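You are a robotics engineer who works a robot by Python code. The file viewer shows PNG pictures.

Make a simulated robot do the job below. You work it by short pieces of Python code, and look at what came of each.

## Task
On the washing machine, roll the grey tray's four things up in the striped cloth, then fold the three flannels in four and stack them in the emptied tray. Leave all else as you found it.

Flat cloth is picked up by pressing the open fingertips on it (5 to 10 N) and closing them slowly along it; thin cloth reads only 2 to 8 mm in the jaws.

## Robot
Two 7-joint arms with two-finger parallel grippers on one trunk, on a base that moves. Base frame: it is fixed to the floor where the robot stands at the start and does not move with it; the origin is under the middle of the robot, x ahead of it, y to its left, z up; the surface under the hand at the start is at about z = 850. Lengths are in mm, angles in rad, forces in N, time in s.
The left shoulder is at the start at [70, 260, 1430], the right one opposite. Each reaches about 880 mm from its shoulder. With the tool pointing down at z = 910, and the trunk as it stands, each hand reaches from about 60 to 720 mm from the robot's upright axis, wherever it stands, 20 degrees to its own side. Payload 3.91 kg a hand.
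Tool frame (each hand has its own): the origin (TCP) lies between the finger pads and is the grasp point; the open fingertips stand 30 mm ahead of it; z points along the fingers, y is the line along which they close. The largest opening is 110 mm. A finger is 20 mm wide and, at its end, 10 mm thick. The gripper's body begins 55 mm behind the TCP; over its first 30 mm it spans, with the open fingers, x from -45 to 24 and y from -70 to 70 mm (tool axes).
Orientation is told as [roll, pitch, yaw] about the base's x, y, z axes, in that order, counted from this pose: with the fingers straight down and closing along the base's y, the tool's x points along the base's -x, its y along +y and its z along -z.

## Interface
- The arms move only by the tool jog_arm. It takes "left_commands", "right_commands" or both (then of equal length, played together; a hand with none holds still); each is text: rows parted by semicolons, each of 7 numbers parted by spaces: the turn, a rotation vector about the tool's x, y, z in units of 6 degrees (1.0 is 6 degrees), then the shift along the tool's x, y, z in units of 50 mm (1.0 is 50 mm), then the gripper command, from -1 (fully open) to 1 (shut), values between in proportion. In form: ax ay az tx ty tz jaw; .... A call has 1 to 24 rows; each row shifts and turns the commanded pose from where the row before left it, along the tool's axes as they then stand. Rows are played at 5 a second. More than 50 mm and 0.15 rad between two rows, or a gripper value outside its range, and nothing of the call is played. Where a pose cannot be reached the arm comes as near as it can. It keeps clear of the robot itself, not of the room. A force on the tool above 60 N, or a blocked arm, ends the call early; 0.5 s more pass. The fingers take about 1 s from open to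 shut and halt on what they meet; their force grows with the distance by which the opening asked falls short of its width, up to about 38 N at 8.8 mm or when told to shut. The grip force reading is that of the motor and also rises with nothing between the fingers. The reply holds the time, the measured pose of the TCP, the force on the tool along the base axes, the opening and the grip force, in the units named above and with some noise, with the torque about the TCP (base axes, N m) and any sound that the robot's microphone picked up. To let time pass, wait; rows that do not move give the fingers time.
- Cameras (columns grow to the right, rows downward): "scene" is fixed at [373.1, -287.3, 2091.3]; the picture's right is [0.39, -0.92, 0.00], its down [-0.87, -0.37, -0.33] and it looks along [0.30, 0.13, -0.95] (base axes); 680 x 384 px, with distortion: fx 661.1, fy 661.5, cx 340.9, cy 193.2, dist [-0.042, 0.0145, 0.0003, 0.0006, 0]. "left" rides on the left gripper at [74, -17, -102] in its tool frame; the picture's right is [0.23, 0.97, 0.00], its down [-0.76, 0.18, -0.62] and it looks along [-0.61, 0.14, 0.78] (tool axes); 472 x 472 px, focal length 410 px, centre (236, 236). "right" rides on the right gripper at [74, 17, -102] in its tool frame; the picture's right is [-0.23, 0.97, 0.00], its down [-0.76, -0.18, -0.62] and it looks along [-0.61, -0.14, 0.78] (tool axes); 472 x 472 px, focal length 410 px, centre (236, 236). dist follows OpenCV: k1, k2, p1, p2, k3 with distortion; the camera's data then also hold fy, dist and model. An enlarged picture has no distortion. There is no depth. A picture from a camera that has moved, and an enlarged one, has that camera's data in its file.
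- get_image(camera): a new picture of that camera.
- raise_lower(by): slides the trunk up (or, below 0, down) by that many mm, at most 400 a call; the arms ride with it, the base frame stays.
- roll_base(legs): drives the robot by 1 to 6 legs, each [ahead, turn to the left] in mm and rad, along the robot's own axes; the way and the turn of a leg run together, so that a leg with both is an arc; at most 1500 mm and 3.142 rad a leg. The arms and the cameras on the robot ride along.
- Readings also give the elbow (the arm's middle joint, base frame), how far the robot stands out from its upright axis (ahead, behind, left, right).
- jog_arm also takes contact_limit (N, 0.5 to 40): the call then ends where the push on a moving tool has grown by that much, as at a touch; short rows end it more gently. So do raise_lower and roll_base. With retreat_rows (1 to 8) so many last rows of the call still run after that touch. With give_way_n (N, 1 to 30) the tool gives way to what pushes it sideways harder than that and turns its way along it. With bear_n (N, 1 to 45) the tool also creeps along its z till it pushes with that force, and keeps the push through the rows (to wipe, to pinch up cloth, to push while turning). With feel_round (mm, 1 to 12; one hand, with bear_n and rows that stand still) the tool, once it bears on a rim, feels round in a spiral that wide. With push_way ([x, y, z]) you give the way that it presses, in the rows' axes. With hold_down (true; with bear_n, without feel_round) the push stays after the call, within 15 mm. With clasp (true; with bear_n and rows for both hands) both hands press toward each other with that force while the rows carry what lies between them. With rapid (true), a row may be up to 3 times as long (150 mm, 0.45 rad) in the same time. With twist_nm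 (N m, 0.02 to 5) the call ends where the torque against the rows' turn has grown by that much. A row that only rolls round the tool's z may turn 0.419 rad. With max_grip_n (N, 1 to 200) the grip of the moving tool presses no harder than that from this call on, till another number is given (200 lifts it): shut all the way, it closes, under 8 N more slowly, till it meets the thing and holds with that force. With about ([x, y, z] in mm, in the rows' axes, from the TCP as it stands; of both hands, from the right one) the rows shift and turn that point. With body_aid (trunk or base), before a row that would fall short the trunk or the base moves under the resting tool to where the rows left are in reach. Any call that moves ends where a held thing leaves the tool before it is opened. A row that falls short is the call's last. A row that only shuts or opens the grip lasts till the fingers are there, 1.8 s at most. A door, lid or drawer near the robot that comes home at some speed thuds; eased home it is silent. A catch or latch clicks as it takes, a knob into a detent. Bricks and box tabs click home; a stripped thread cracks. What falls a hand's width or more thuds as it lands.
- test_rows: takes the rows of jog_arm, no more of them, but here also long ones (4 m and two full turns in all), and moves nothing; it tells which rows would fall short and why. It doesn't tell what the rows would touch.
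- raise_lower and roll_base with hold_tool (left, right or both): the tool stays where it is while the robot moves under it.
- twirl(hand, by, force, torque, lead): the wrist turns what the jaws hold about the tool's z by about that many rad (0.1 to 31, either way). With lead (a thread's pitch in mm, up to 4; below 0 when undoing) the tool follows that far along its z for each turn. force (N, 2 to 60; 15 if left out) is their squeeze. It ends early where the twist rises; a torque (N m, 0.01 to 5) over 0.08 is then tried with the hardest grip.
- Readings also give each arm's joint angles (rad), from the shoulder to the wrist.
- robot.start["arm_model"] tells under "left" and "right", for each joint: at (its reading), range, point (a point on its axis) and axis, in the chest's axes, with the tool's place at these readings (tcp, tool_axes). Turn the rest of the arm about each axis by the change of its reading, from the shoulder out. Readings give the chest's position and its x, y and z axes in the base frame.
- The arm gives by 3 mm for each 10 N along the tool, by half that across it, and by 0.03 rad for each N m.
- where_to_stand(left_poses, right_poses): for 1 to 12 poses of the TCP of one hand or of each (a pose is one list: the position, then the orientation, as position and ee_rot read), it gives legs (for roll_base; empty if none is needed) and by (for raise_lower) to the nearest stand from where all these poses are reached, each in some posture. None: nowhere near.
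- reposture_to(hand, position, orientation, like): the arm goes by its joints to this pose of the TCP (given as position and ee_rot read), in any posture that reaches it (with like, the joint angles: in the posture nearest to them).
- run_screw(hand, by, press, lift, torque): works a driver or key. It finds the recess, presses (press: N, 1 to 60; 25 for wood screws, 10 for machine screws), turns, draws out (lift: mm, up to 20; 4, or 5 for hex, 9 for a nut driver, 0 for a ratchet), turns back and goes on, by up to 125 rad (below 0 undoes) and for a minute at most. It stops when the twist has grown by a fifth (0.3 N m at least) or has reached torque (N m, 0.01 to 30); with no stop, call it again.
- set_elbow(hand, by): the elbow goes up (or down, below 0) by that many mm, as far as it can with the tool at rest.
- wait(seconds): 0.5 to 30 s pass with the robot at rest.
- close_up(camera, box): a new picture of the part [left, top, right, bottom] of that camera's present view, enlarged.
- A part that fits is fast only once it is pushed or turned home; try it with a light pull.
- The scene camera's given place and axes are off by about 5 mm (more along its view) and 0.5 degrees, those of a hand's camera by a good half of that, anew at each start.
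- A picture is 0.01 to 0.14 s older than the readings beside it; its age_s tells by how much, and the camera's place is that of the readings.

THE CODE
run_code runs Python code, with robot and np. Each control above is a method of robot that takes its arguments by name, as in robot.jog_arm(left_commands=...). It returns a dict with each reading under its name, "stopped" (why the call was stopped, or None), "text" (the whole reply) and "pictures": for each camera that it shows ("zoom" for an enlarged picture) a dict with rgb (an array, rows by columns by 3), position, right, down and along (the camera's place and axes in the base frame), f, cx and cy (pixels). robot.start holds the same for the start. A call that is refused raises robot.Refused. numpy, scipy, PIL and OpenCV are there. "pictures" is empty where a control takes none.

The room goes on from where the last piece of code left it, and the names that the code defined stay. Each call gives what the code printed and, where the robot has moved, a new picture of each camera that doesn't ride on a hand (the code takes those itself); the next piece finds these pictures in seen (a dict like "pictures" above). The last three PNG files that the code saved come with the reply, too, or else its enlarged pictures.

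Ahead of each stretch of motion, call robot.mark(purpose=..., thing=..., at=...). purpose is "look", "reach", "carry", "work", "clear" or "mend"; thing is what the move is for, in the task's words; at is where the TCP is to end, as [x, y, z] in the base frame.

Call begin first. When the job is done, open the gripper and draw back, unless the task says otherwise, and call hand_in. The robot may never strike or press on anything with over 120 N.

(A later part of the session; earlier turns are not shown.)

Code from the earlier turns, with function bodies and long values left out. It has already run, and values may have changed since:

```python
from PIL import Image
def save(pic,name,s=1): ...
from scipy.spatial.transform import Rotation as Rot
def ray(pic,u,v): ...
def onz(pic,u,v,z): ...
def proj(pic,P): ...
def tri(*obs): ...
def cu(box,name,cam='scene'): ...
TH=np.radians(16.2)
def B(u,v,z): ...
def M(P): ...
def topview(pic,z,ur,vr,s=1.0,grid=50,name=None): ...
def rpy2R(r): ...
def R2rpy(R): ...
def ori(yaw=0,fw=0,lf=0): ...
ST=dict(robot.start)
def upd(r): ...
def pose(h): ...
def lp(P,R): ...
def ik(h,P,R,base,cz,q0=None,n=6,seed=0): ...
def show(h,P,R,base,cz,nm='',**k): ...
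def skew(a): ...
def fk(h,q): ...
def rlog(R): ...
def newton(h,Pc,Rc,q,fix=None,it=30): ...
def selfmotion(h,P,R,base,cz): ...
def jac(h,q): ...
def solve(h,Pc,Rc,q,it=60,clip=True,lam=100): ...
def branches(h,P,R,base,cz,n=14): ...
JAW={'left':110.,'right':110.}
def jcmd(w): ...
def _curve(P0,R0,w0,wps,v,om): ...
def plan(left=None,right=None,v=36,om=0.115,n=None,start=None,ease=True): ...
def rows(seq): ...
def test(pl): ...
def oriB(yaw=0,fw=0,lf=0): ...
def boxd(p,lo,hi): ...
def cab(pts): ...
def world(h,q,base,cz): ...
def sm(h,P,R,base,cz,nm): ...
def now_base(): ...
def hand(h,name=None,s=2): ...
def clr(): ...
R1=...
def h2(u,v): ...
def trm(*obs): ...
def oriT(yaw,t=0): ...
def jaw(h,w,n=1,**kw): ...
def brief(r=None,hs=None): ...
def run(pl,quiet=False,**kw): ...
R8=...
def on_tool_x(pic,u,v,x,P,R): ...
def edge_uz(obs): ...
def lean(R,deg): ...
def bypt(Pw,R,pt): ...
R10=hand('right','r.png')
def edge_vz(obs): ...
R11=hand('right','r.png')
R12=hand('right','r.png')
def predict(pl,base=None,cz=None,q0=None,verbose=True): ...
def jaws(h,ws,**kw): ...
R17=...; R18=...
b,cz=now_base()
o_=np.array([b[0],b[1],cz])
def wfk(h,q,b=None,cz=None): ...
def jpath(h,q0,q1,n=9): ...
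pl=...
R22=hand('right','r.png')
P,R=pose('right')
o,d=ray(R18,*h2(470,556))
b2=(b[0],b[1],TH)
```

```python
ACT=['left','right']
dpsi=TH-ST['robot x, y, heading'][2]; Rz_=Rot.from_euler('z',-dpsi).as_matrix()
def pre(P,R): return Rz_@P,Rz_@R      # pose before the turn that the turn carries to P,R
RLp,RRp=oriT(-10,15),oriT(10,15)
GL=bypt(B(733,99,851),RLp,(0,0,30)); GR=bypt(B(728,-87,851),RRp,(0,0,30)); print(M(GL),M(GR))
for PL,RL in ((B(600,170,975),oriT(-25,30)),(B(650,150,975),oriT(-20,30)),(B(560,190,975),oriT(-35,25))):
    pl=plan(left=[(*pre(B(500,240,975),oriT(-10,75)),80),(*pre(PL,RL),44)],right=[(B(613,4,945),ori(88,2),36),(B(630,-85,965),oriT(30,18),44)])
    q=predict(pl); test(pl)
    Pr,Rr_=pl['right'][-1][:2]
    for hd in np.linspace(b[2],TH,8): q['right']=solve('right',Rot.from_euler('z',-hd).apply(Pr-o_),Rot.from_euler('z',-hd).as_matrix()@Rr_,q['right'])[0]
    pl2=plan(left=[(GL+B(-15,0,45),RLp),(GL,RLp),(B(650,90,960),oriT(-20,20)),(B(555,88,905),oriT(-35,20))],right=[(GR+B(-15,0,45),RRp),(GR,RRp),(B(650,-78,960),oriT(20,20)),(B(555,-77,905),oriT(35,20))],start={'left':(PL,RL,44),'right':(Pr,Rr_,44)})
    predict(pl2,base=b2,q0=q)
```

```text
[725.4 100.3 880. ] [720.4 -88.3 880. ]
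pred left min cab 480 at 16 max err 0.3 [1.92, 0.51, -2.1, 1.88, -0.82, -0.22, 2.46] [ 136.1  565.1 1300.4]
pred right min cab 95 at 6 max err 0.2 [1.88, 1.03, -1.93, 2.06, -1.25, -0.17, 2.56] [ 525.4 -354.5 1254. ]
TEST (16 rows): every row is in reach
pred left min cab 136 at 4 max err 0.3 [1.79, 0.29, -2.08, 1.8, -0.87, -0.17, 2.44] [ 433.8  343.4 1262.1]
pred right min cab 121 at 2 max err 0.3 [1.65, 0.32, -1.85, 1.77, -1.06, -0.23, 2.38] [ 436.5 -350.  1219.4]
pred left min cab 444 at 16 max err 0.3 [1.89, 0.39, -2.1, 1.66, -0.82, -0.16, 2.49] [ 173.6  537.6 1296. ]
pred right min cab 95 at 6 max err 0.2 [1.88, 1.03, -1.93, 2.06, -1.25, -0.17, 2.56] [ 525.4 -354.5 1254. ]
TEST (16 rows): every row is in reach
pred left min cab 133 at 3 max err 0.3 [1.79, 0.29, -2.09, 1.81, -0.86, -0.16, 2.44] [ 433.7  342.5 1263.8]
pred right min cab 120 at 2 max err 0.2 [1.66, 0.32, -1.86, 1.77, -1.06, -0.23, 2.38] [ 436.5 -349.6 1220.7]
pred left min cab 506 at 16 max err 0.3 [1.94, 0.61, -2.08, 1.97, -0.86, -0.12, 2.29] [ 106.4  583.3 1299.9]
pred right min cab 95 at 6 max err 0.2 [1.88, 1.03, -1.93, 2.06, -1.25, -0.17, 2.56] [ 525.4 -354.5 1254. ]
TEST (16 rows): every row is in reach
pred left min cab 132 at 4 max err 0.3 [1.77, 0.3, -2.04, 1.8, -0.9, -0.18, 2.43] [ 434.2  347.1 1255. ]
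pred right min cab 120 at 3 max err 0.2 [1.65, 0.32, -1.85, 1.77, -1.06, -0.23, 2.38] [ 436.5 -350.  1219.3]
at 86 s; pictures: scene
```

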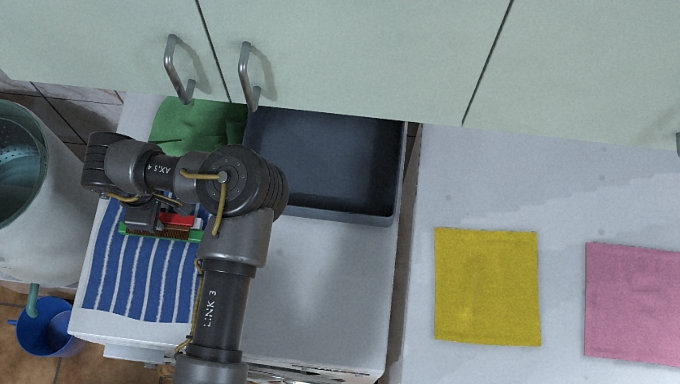

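```python
PL,RL=B(620,165,975),oriT(-25,28)
robot.mark(purpose='reach',thing='far edge of the striped cloth',at=GR.tolist())
pl=plan(left=[(*pre(B(500,240,975),oriT(-10,75)),80),(*pre(PL,RL),44)],right=[(B(613,4,947),ori(88,2),36),(B(640,-85,965),oriT(25,18),44)])
r=test(pl)
if 'short' not in r['text']:
    r=run(pl)
    if not r['stopped']:
        r=upd(robot.roll_base(legs=[[0,float(dpsi)]],hold_tool='right')); brief(r)
        L2=hand('left'); R24=hand('right')
        a=topview(L2,851,(600,900),(-160,180),2.2,grid=20); c=topview(R24,851,(600,900),(-160,180),2.2,grid=20); Image.fromarray(np.hstack([a,c])).save('t1.png')
        Image.fromarray(np.hstack([L2['rgb'],R24['rgb']])).resize((1700,850),Image.LANCZOS).save('lr.png')
```

```text
TEST (16 rows): every row is in reach
t=90.0 stopped=None
 l uvz [458.5 448.6 975.4] z^ [0.46, 0.04, -0.88] yaw 5 w 43.7 gf 0.1 F [ 0.7 -0.2  0.1] elbow [ 146.2  567.8 1260. ] q [1.78, 0.52, -1.86, 1.75, -1.01, -0.2, 2.35]
 r uvz [639.2 -84.9 964.6] z^ [0.28, 0.12, -0.95] yaw 25 w 42.9 gf 0.0 F [ 0.1 -0.   0. ] elbow [ 531.6 -346.  1257. ] q [1.88, 1.0, -1.94, 2.03, -1.26, -0.18, 2.65]
 base [-1.4, 1.2, 0.798] chest z 1198 cab {'left': 466, 'right': 120}
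t=95.1 stopped=None
 l uvz [619.1 169.6 974.8] z^ [0.42, -0.2, -0.88] yaw -25 w 43.7 gf 0.2 F [ 0.5 -0.8 -0.3] elbow [ 403.7  425.3 1261. ] q [1.78, 0.52, -1.87, 1.75, -1.0, -0.2, 2.34]
 r uvz [640.8 -80.3 964.8] z^ [0.28, 0.13, -0.95] yaw 25 w 42.9 gf 0.0 F [-0.1 -0.1  0. ] elbow [ 442.4 -308.7 1266. ] q [1.78, 0.22, -1.89, 1.41, -1.11, 0.02, 2.36]
 base [2.1, -2.1, 0.295] chest z 1198 cab {'left': 201, 'right': 128}
at 95 s; pictures: scene, t1.png, lr.png
```

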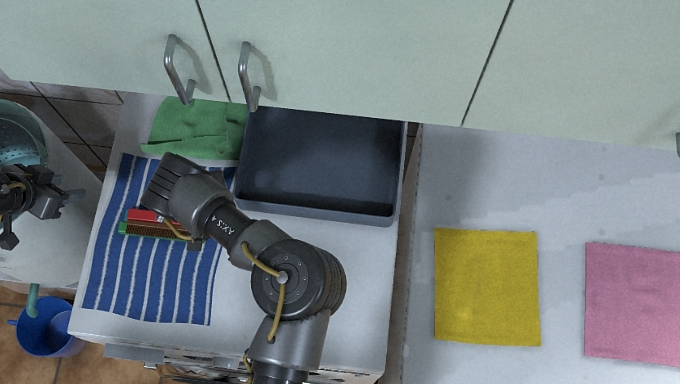

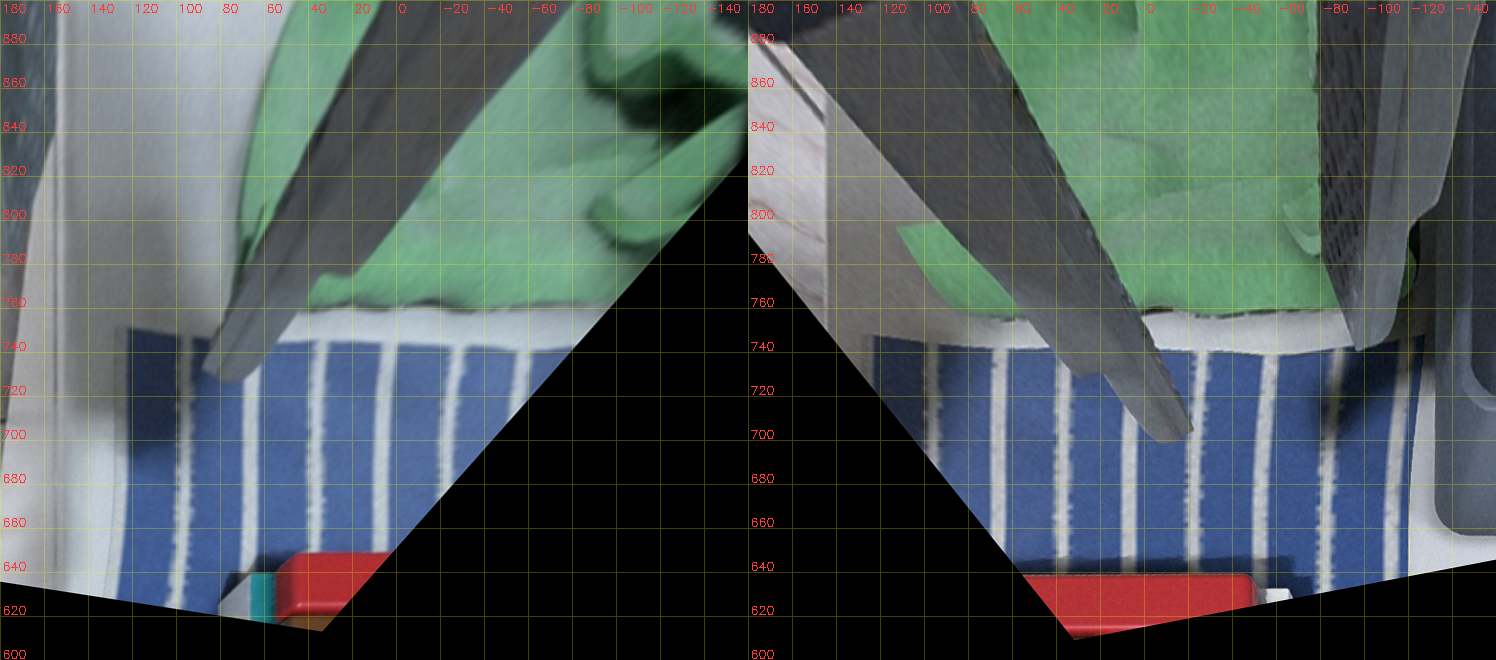

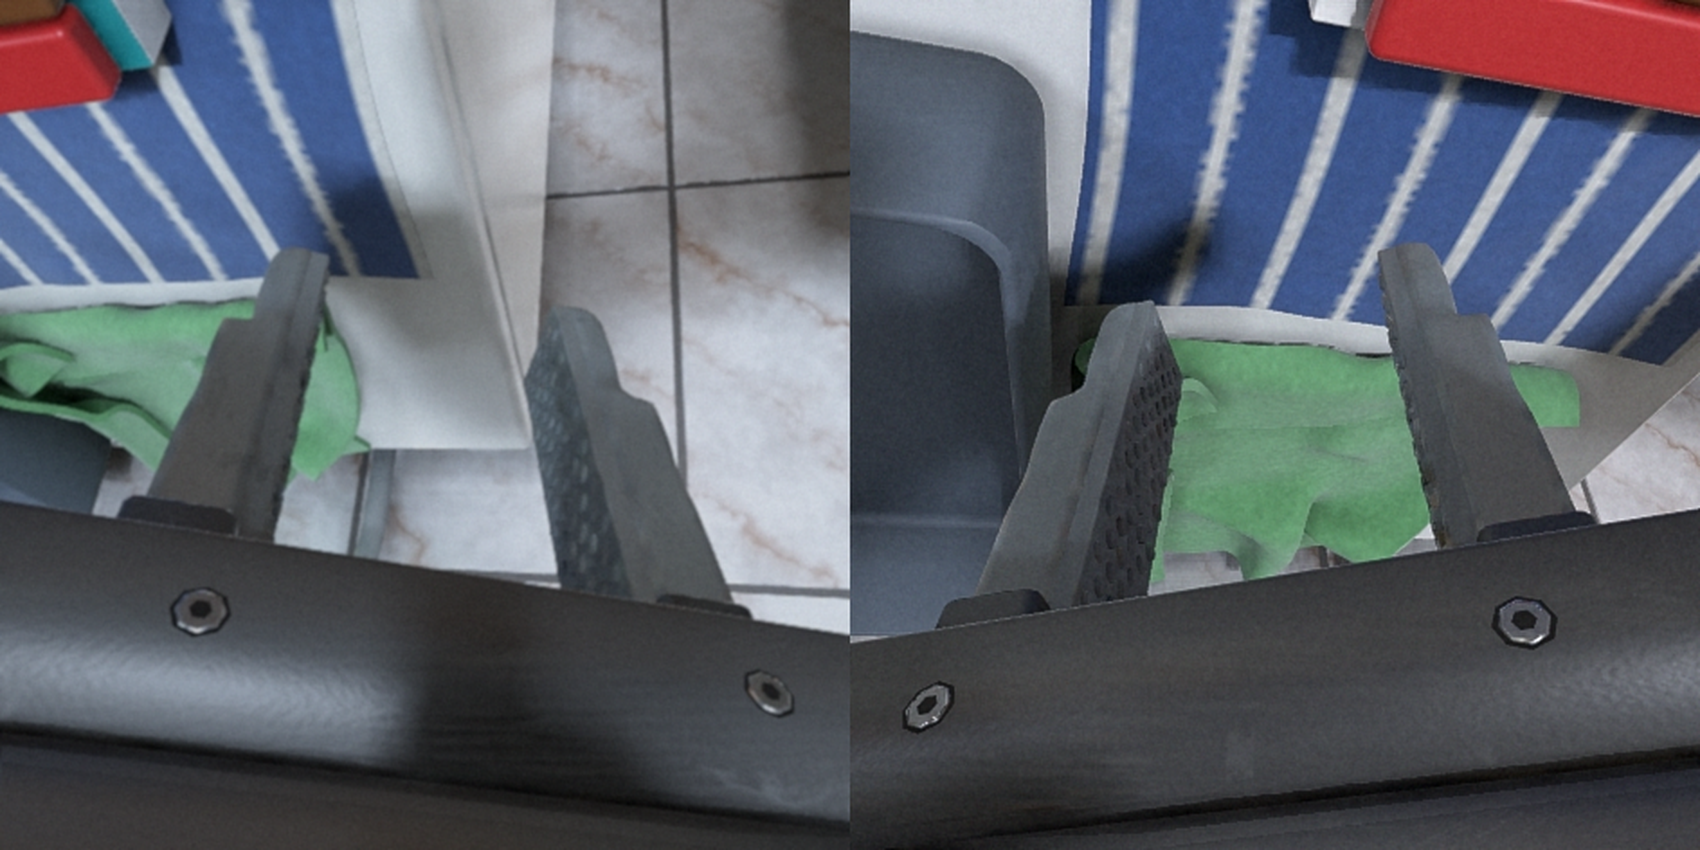

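```python
TIP=(0,0,30)
def both(name='lr.png'):
    L=hand('left'); R=hand('right'); Image.fromarray(np.hstack([L['rgb'],R['rgb']])).resize((1700,850),Image.LANCZOS).save(name); return L,R
RLp,RRp=oriT(-10,15),oriT(8,14)
GL=bypt(B(739,98,856.5),RLp,TIP); GR=bypt(B(736,-89,856.5),RRp,TIP)
pl=plan(left=[(GL+B(-22,8,48),RLp,44),(GL,RLp,44)],right=[(GR+B(-22,0,48),RRp,44),(GR,RRp,44)],v=28)
predict(pl); r=test(pl)
pl3=plan(left=[(GL+B(-22,8,48),RLp,44),(GL,RLp,44),(GL+B(0,-12,-3),RLp,0),(B(650,88,950),oriT(-20,18)),(B(555,90,900),oriT(-35,18))],right=[(GR+B(-22,0,48),RRp,44),(GR,RRp,44),(GR+B(0,12,-3),RRp,0),(B(650,-78,950),oriT(20,18)),(B(555,-80,900),oriT(35,18))]); test(pl3)
if 'short' not in r['text']:
    r=run(pl,max_grip_n=200); L3,R25=both()
```

```text
pred left min cab 124 at 4 max err 0.2 [1.57, -0.11, -2.08, 0.54, -1.05, 0.29, 2.18] [ 442.1  195.7 1182.9]
pred right min cab 116 at 3 max err 0.2 [1.58, -0.1, -2.1, 0.56, -1.07, 0.3, 2.25] [ 447.3 -191.7 1185.8]
TEST (8 rows): every row is in reach
TEST (13 rows): every row is in reach
t=97.3 stopped=None
 l uvz [731.6  99.9 885.7] z^ [0.25, -0.05, -0.97] yaw -10 w 43.7 gf 0.0 F [ 0.2 -0.6  0. ] elbow [ 440.3  192.8 1180. ] q [1.56, -0.12, -2.06, 0.5, -1.07, 0.29, 2.14]
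 r uvz [729.  -90.3 885.8] z^ [0.24, 0.04, -0.97] yaw 8 w 42.9 gf 0.1 F [-0.2  0.1  0. ] elbow [ 445.  -188.7 1183. ] q [1.57, -0.11, -2.08, 0.54, -1.08, 0.29, 2.22]
 base [2.0, -2.1, 0.295] chest z 1198 cab {'left': 174, 'right': 173}
at 97 s; pictures: scene, lr.png
```

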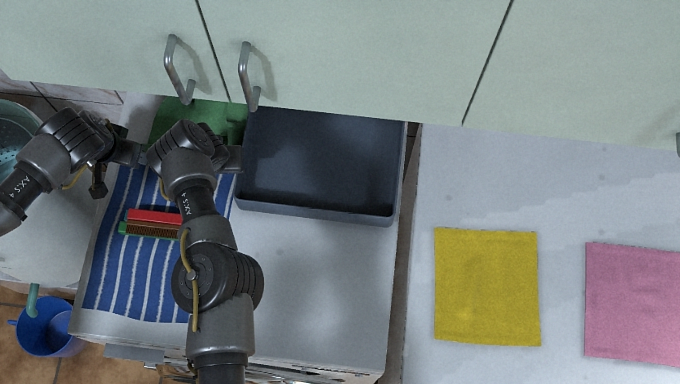

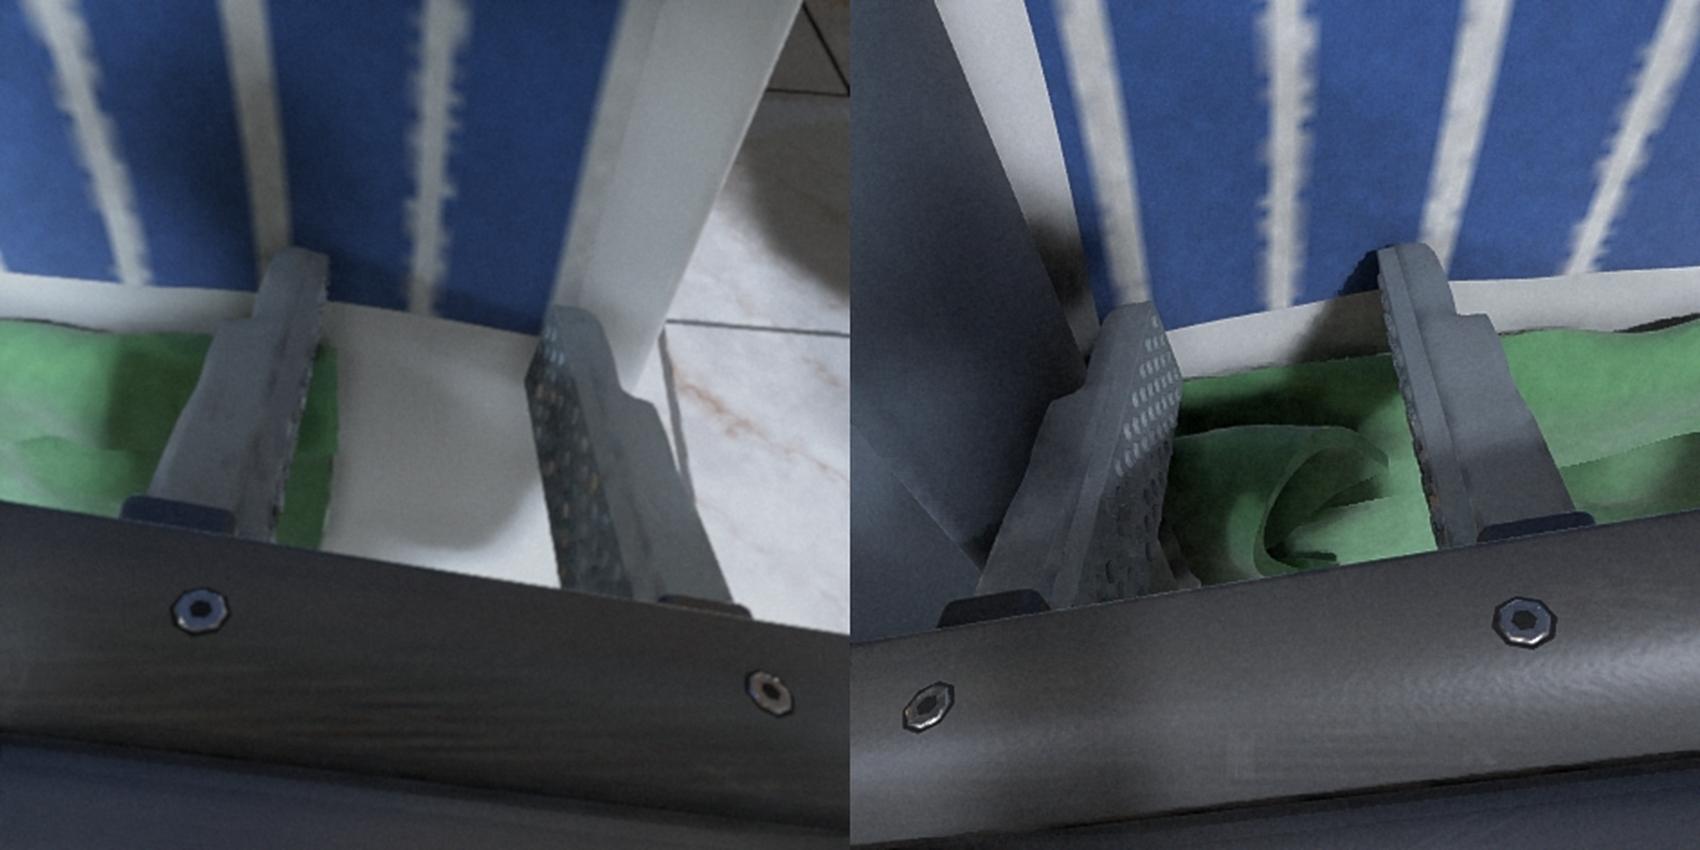

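```python
def pinch(hs,shift,ws,pre=None,bear=6,still=2):
    """shift: dict hand-> base vector spread over the closing rows; pre: vector for the first row"""
    cmd={}
    for h in hs:
        P,R=pose(h); w0=JAW[h]; rw=[]
        if pre is not None: rw.append('0 0 0 %.4f %.4f %.4f %.4f'%(*(R.T@pre[h]/50),jcmd(w0)))
        rw+=['0 0 0 0 0 0 %.4f'%jcmd(w0)]*still; wp=w0
        for w in ws:
            t=R.T@shift[h]*((wp-w)/w0)/50; wp=w
            rw.append('0 0 0 %.4f %.4f %.4f %.4f'%(*t,jcmd(w)))
        rw.append('0 0 0 0 0 0 1'); cmd[h+'_commands']='; '.join(rw); JAW[h]=0
    r=upd(robot.jog_arm(**cmd,bear_n=bear))
    extra=[l for l in r['text'].split('\n') if not any(l.startswith(k_) for k_ in robot.start.keys()) and 'joints allow' not in l]
    if extra: print('  >>',' | '.join(extra))
    brief(r); return r
robot.mark(purpose='reach',thing='far edge of the striped cloth (pinch)',at=B(725,-78,882).tolist())
r=pinch(['left','right'],{'left':-12*pose('left')[1][:,1],'right':12*pose('right')[1][:,1]},[39,34,29,24,19,14,7,0],pre={'left':B(-4,-2,-2),'right':B(-4,0,-2)})
L4,R26=both()
```

```text
t=100.0 stopped=None
 l uvz [726.3  85.7 882.6] z^ [0.26, -0.05, -0.96] yaw -10 w 2.0 gf 22.7 F [0.9 0.8 7.1] elbow [ 438.6  183.9 1176. ] q [1.55, -0.14, -2.04, 0.49, -1.08, 0.26, 2.15]
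 r uvz [723.9 -78.  882.6] z^ [0.24, 0.03, -0.97] yaw 8 w 2.0 gf 20.5 F [ 0.3 -1.4  6.7] elbow [ 442.7 -178.6 1179. ] q [1.56, -0.13, -2.07, 0.52, -1.09, 0.28, 2.22]
 base [2.1, -2.1, 0.295] chest z 1198 cab {'left': 178, 'right': 177}
at 100 s; pictures: scene, lr.png
```

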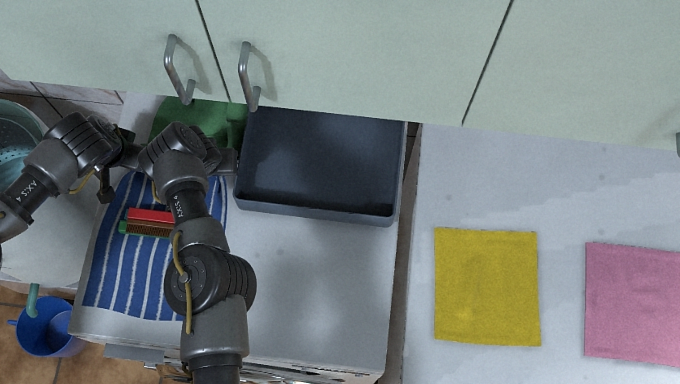

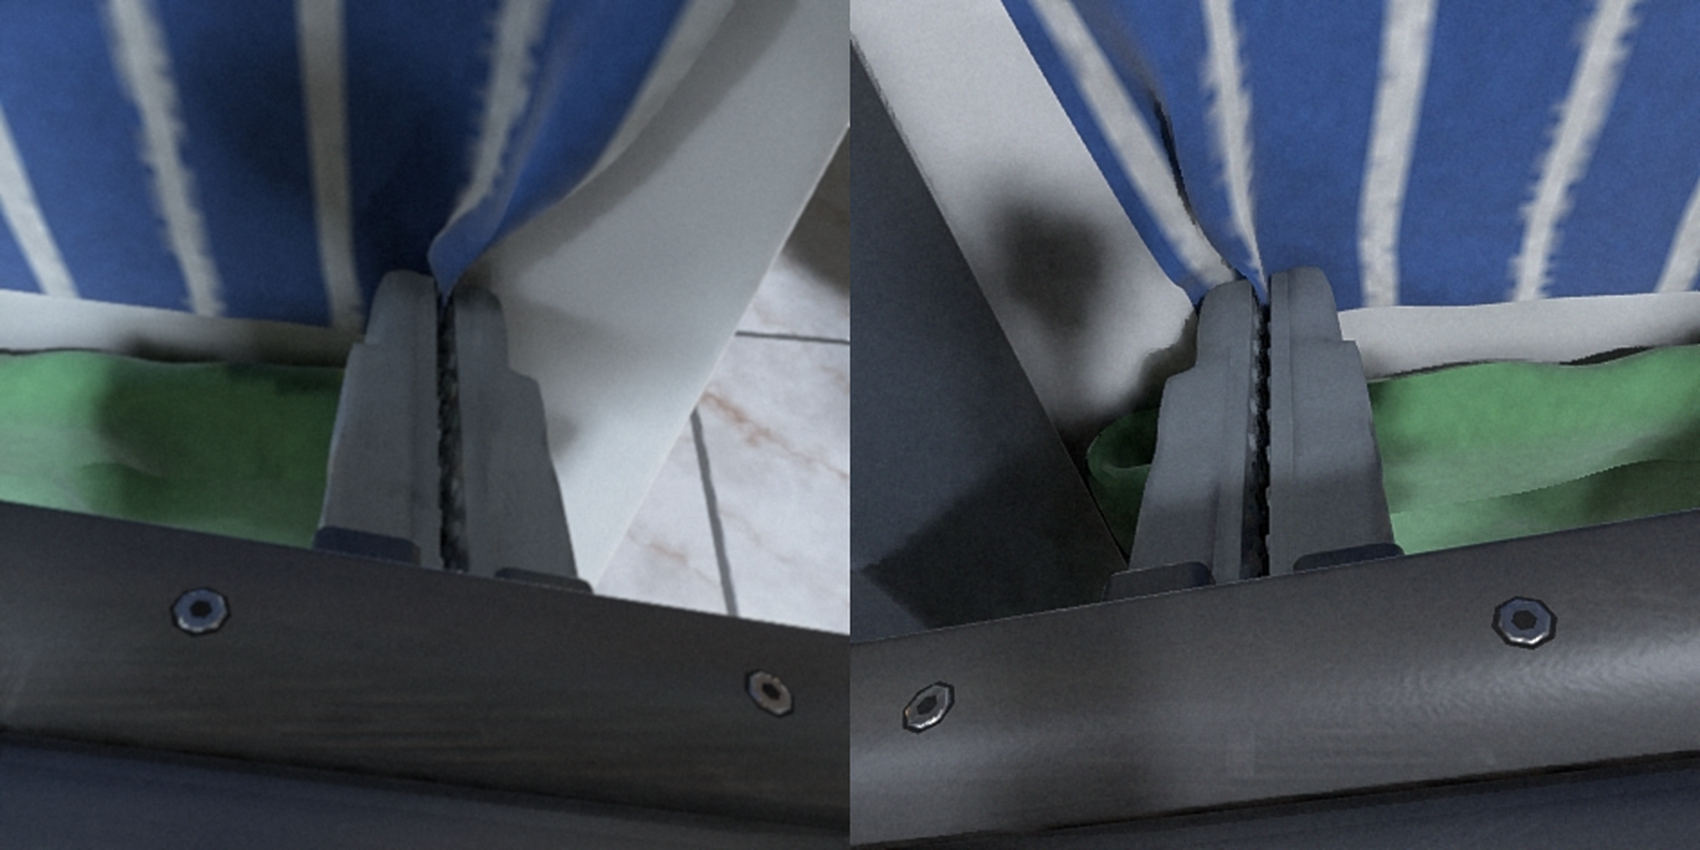

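```python
def tipw(u,v,z,R,w=None): return (bypt(B(u,v,z),R,TIP),R,w)
def tip(h): P,R=pose(h); return M(P+R@np.array(TIP))
print(tip('left'),tip('right'))
path=[(718,882,12,15),(683,917,18,17),(642,938,25,20),(603,930,30,22)]
robot.mark(purpose='work',thing='striped cloth: turn the far end over the four things',at=B(552,-76,905).tolist())
pl=plan(left=[tipw(u+1,84,z,oriT(-y,t)) for u,z,y,t in path],right=[tipw(u-1,-76,z,oriT(y,t)) for u,z,y,t in path],v=20)
predict(pl); r=test(pl)
if 'short' not in r['text']:
    r=run(pl); L5,R27=both(); Z=cu([60,130,260,350],'z3.png')
```

```text
[734.1  84.3 853.7] [731.1 -77.1 853.5]
pred left min cab 124 at 5 max err 0.1 [1.71, 0.33, -1.77, 1.68, -1.14, -0.17, 2.37] [ 431.9  357.3 1242.7]
pred right min cab 126 at 5 max err 0.3 [1.73, 0.33, -1.8, 1.71, -1.12, -0.17, 2.43] [ 439.6 -351.1 1250.1]
TEST (10 rows): every row is in reach
t=102.5 stopped=None
 l uvz [595.2  89.8 954.4] z^ [0.32, -0.19, -0.93] yaw -30 w 2.0 gf 38.1 F [ 0.7 -1.1 -0.2] elbow [ 431.7  356.7 1241. ] q [1.7, 0.33, -1.77, 1.67, -1.13, -0.16, 2.37]
 r uvz [592.9 -81.5 954.9] z^ [0.32, 0.19, -0.93] yaw 30 w 2.0 gf 20.4 F [ 0.   0.5 -0.1] elbow [ 437.2 -351.9 1247. ] q [1.73, 0.34, -1.8, 1.7, -1.11, -0.17, 2.41]
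 base [2.1, -2.1, 0.295] chest z 1198 cab {'left': 172, 'right': 170}
at 103 s; pictures: scene, lr.png, z3.png
```

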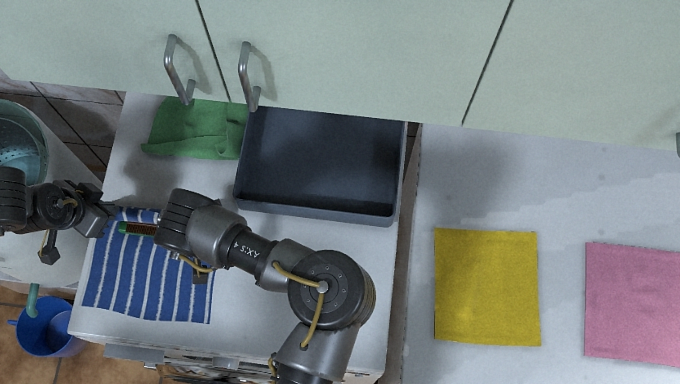

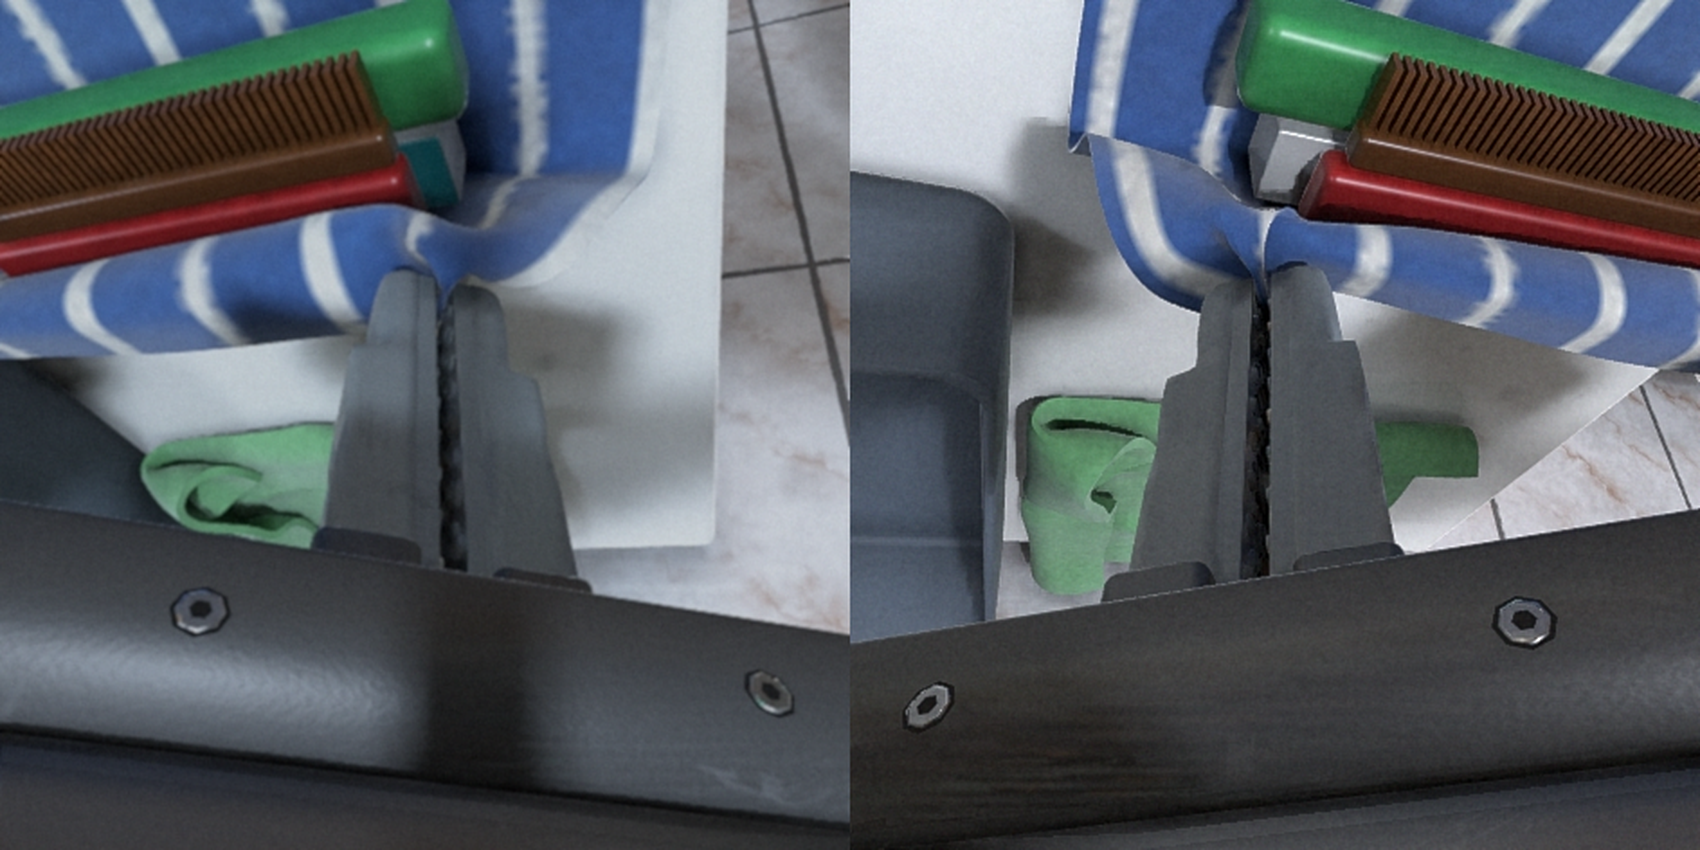

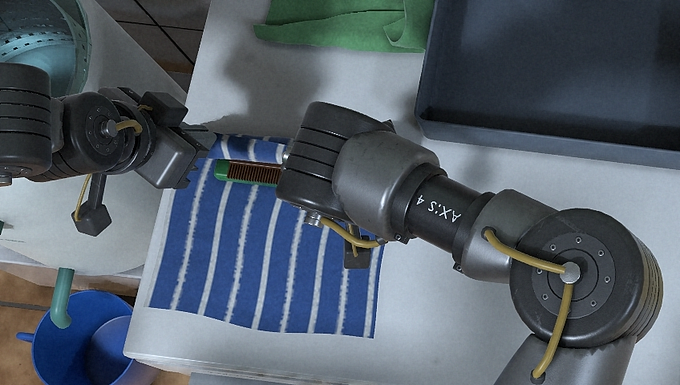

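```python
path=[(580,915,33,25),(560,895,35,28)]
pl=plan(left=[tipw(u+1,84,z,oriT(-y,t)) for u,z,y,t in path],right=[tipw(u-1,-76,z,oriT(y,t)) for u,z,y,t in path],v=16)
predict(pl); r=test(pl)
if 'short' not in r['text']:
    r=run(pl); L6,R28=both(); Z=cu([60,160,260,300],'z3.png')
```

```text
pred left min cab 173 at 0 max err 0.2 [1.62, 0.43, -1.79, 1.92, -1.03, -0.38, 2.36] [ 423.2  392.  1210.1]
pred right min cab 172 at 0 max err 0.2 [1.65, 0.42, -1.83, 1.94, -1.02, -0.39, 2.42] [ 433.4 -383.4 1217.3]
TEST (6 rows): every row is in reach
t=104.2 stopped=None
 l uvz [549.3  92.  921.8] z^ [0.39, -0.27, -0.88] yaw -35 w 2.0 gf 37.3 F [ 0.5 -1.1  0.3] elbow [ 423.   391.5 1209. ] q [1.62, 0.42, -1.78, 1.91, -1.04, -0.39, 2.37]
 r uvz [547.3 -84.2 921.2] z^ [0.38, 0.26, -0.88] yaw 35 w 2.0 gf 20.0 F [0.3 0.9 0.2] elbow [ 431.4 -382.5 1219. ] q [1.65, 0.42, -1.83, 1.94, -1.02, -0.39, 2.42]
 base [2.1, -2.1, 0.295] chest z 1198 cab {'left': 238, 'right': 226}
at 104 s; pictures: scene, lr.png, z3.png
```

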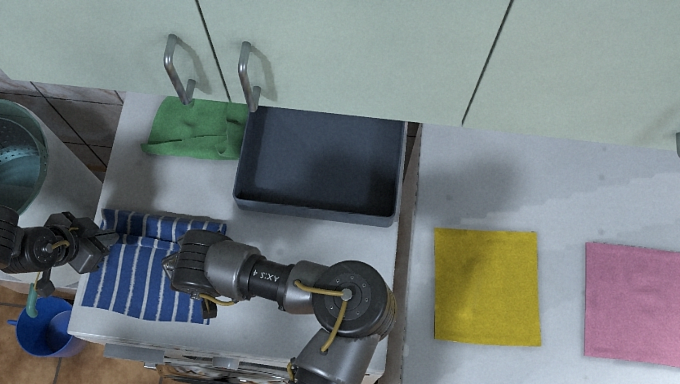

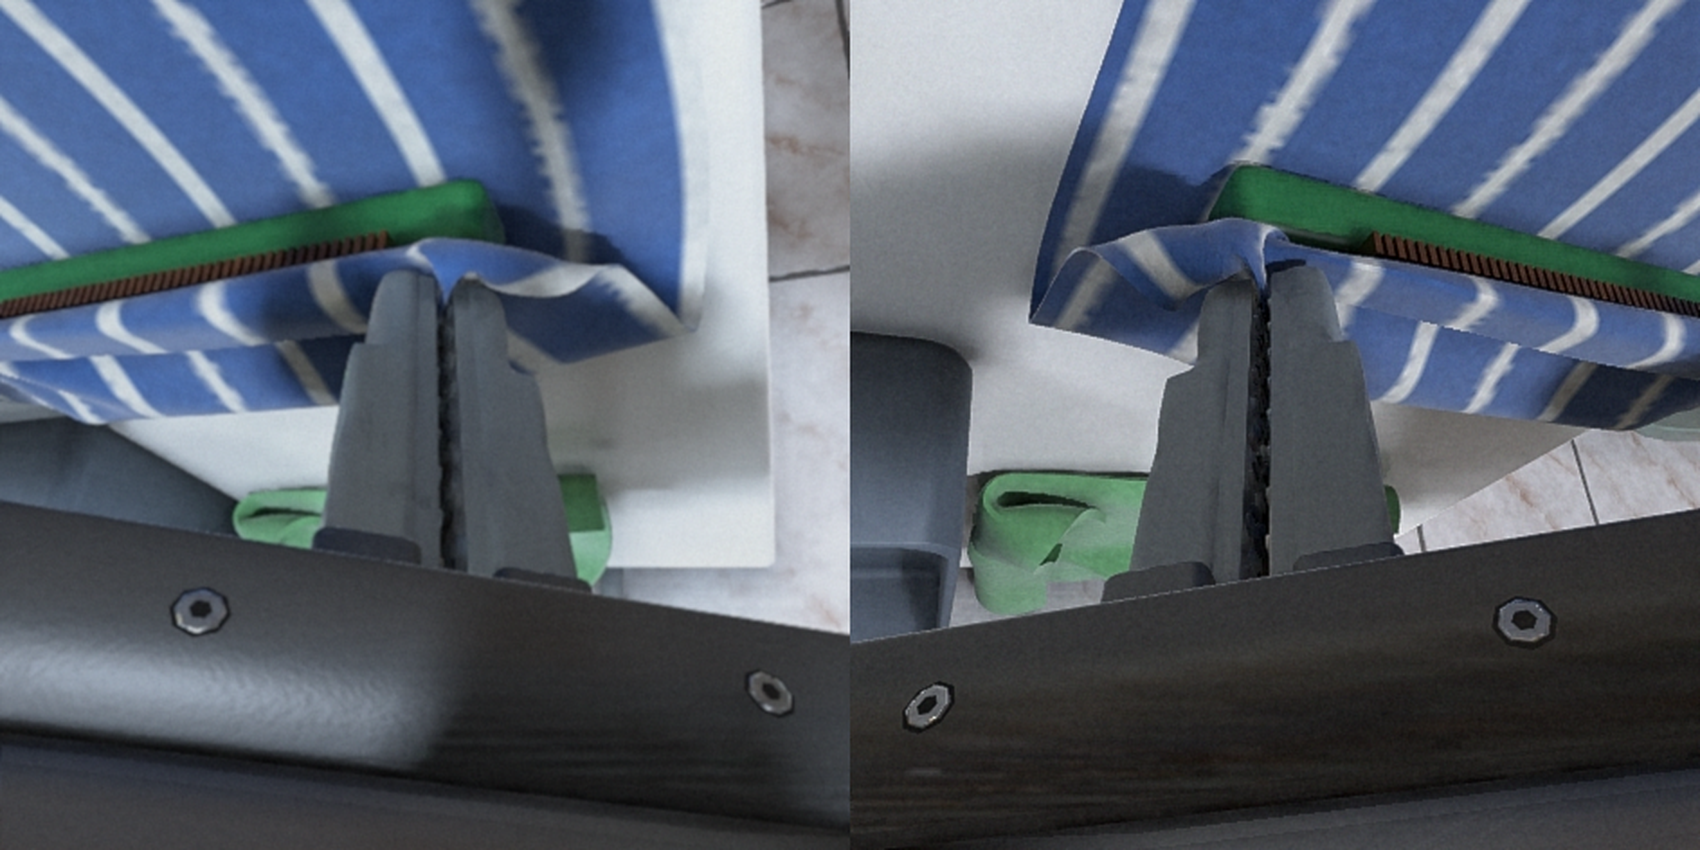

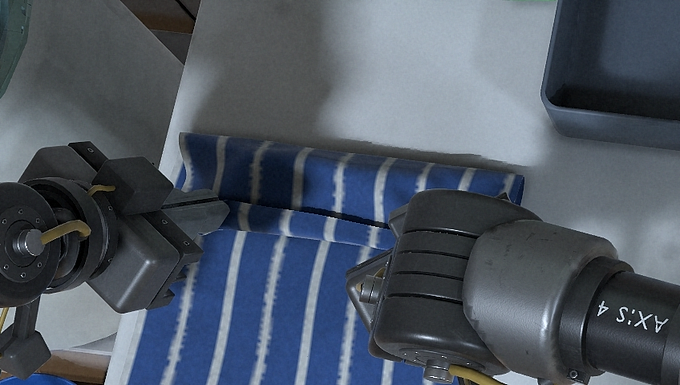

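```python
def pix(i,x,y): return ((x-850*i)/1.8008-.22,y/1.8008-.22)
print('green bottom edge',M(onz(L6,*pix(0,10,268),853)),M(onz(L6,*pix(0,440,181),853)),M(onz(R28,*pix(1,1245,162),853)),M(onz(R28,*pix(1,1690,272),853)))
print('before',M(onz(L5,*pix(0,10,108),853)),M(onz(R27,*pix(1,1690,100),853)))
print('comb near end',M(onz(L6,*pix(0,386,232),871)),M(onz(R28,*pix(1,1372,233),871)),'before',M(onz(L5,*pix(0,357,52),871)),M(onz(R27,*pix(1,1392,55),871)))
print('hem edge',edge_uz([(L6,*pix(0,150,352)),(Z,310,211)]),'hem bend',edge_uz([(L6,*pix(0,150,290)),(Z,305,237)]))
topview(Z,880,(480,680),(-160,180),3,grid=20,name='t1.png')
```

```text
green bottom edge [564.5 -65.2 853. ] [568.2  79.1 853. ] [562.3 -78.4 853. ] [565.2  73.4 853. ]
before [581.2 -37.8 853. ] [578.5  45.  853. ]
comb near end [562.1  70.3 871. ] [557.5 -50.5 871. ] before [580.2  70.5 871. ] [577.4 -51.3 871. ]
hem edge [557.  897.9] hem bend [539.2 895. ]
at 104 s; pictures: t1.png
```

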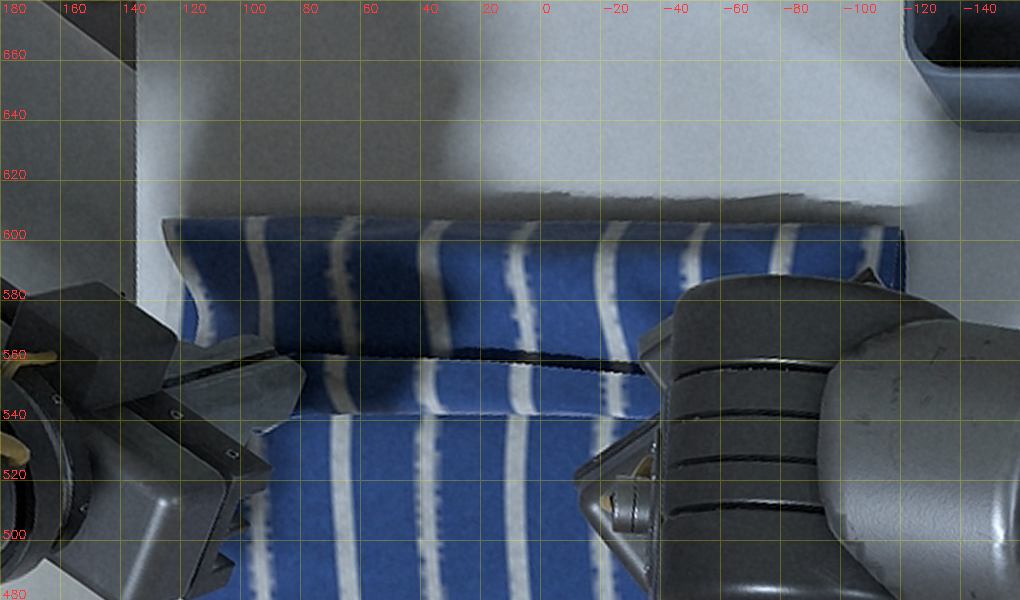

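```python
path=[(551,882,35,30)]
r=run(plan(left=[tipw(u+1,84,z,oriT(-y,t)) for u,z,y,t in path],right=[tipw(u-1,-76,z,oriT(y,t)) for u,z,y,t in path],v=12),quiet=True)
robot.mark(purpose='clear',thing='far end of the striped cloth',at=B(490,-100,935).tolist())
r=jaws(['left','right'],[22,30])
pl=plan(left=[tipw(535,90,895,oriT(-37,28),32),tipw(495,100,915,oriT(-48,16),34)],right=[tipw(533,-82,895,oriT(37,28),32),tipw(493,-88,915,oriT(48,16),34)],v=22)
predict(pl); r=test(pl)
if 'short' not in r['text']:
    r=run(pl); L7,R29=both(); Z=cu([60,170,260,340],'z3.png')
```

```text
pred left min cab 235 at 6 max err 0.3 [1.72, 0.42, -1.78, 2.03, -1.17, -0.13, 2.32] [ 421.2  389.3 1244.9]
pred right min cab 212 at 6 max err 0.2 [1.75, 0.4, -1.82, 2.05, -1.14, -0.14, 2.37] [ 431.8 -375.9 1254.9]
TEST (6 rows): every row is in reach
t=107.7 stopped=None
 l uvz [489.2 105.5 944.5] z^ [0.19, -0.21, -0.96] yaw -48 w 33.1 gf 0.0 F [ 0.5 -0.3  0.1] elbow [ 421.  388. 1248.] q [1.73, 0.41, -1.79, 2.03, -1.16, -0.13, 2.33]
 r uvz [487.7 -94.9 943.5] z^ [0.19, 0.2, -0.96] yaw 48 w 33.1 gf 0.1 F [0. 0. 0.] elbow [ 429.  -376.6 1254. ] q [1.74, 0.4, -1.82, 2.04, -1.14, -0.14, 2.36]
 base [2.0, -2.1, 0.295] chest z 1198 cab {'left': 234, 'right': 212}
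at 108 s; pictures: scene, lr.png, z3.png
```

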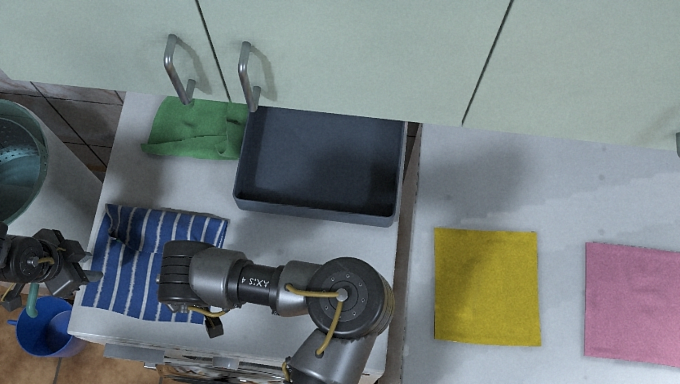

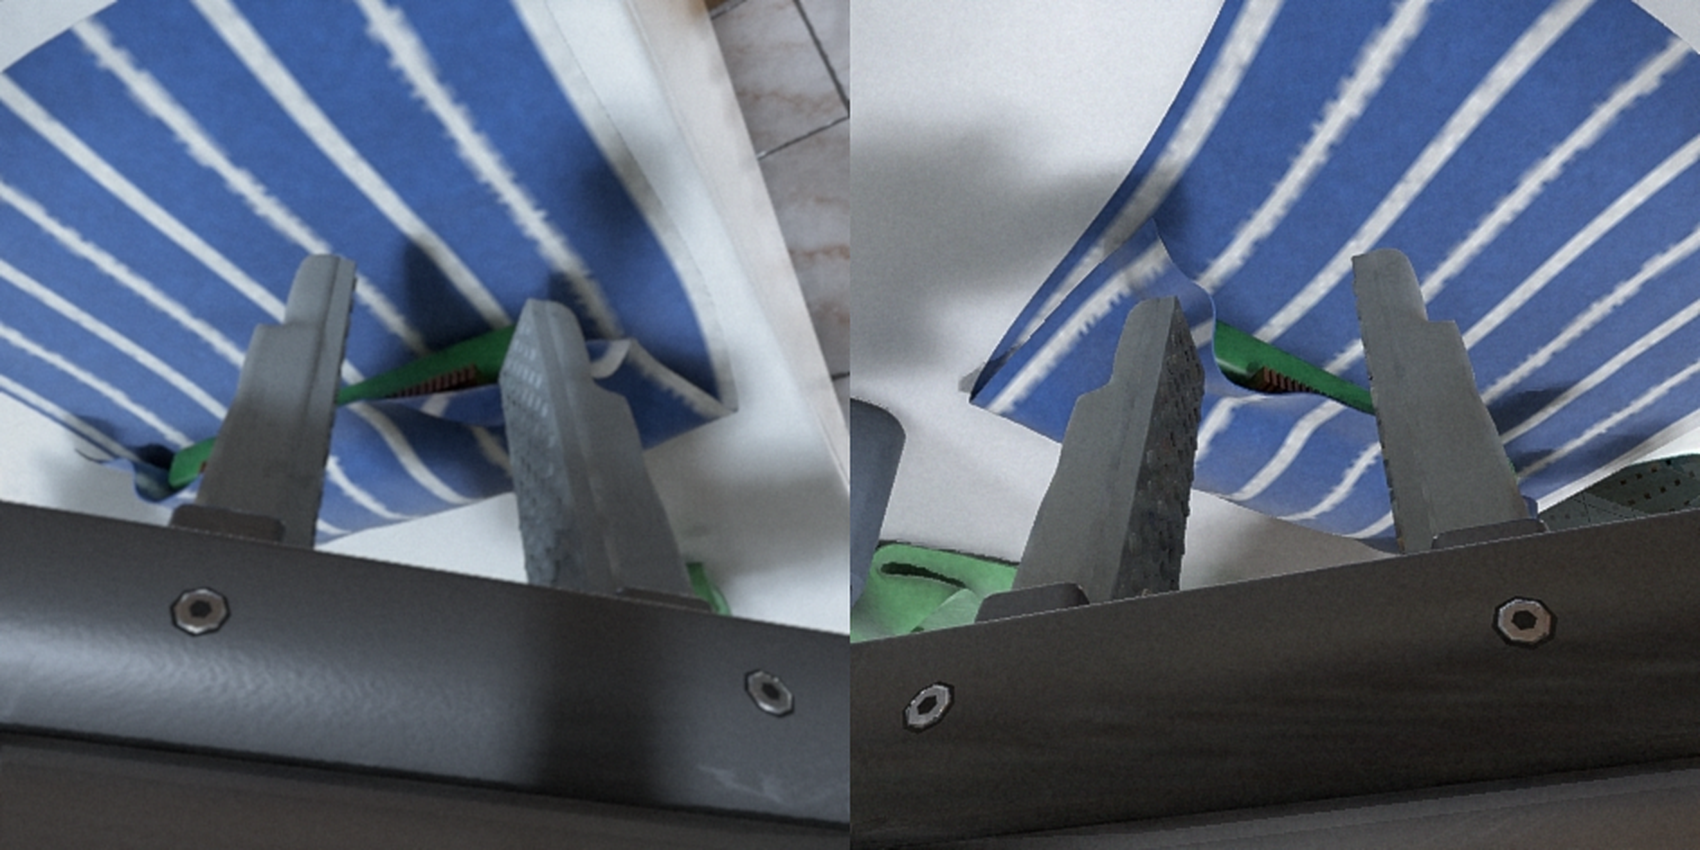

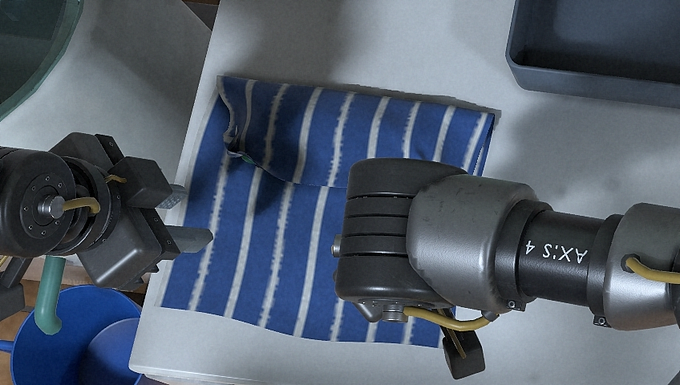

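```python
print('green bottom edge',M(onz(L7,*pix(0,345,384),853)),M(onz(L7,*pix(0,510,323),853)),M(onz(R29,*pix(1,1222,320),853)),M(onz(R29,*pix(1,1368,384),853)))
a=topview(Z,851,(370,680),(-160,180),2.5,grid=20); c=topview(Z,880,(370,680),(-160,180),2.5,grid=20); Image.fromarray(np.hstack([a,c])).save('t1.png')
a=topview(L7,851,(370,680),(-160,180),2.5,grid=20); c=topview(R29,851,(370,680),(-160,180),2.5,grid=20); Image.fromarray(np.hstack([a,c])).save('t2.png')
print('flap edge',edge_uz([(L7,*pix(0,345,405)),(Z,305,184)]),edge_uz([(R29,*pix(1,1368,412)),(Z,330,186)]))
```

```text
green bottom edge [559.7  11.8 853. ] [563.3  79.5 853. ] [555.6 -61.8 853. ] [555.6   1.8 853. ]
flap edge [528.8 896.1] [530.1 893.9]
at 108 s; pictures: t1.png, t2.png
```

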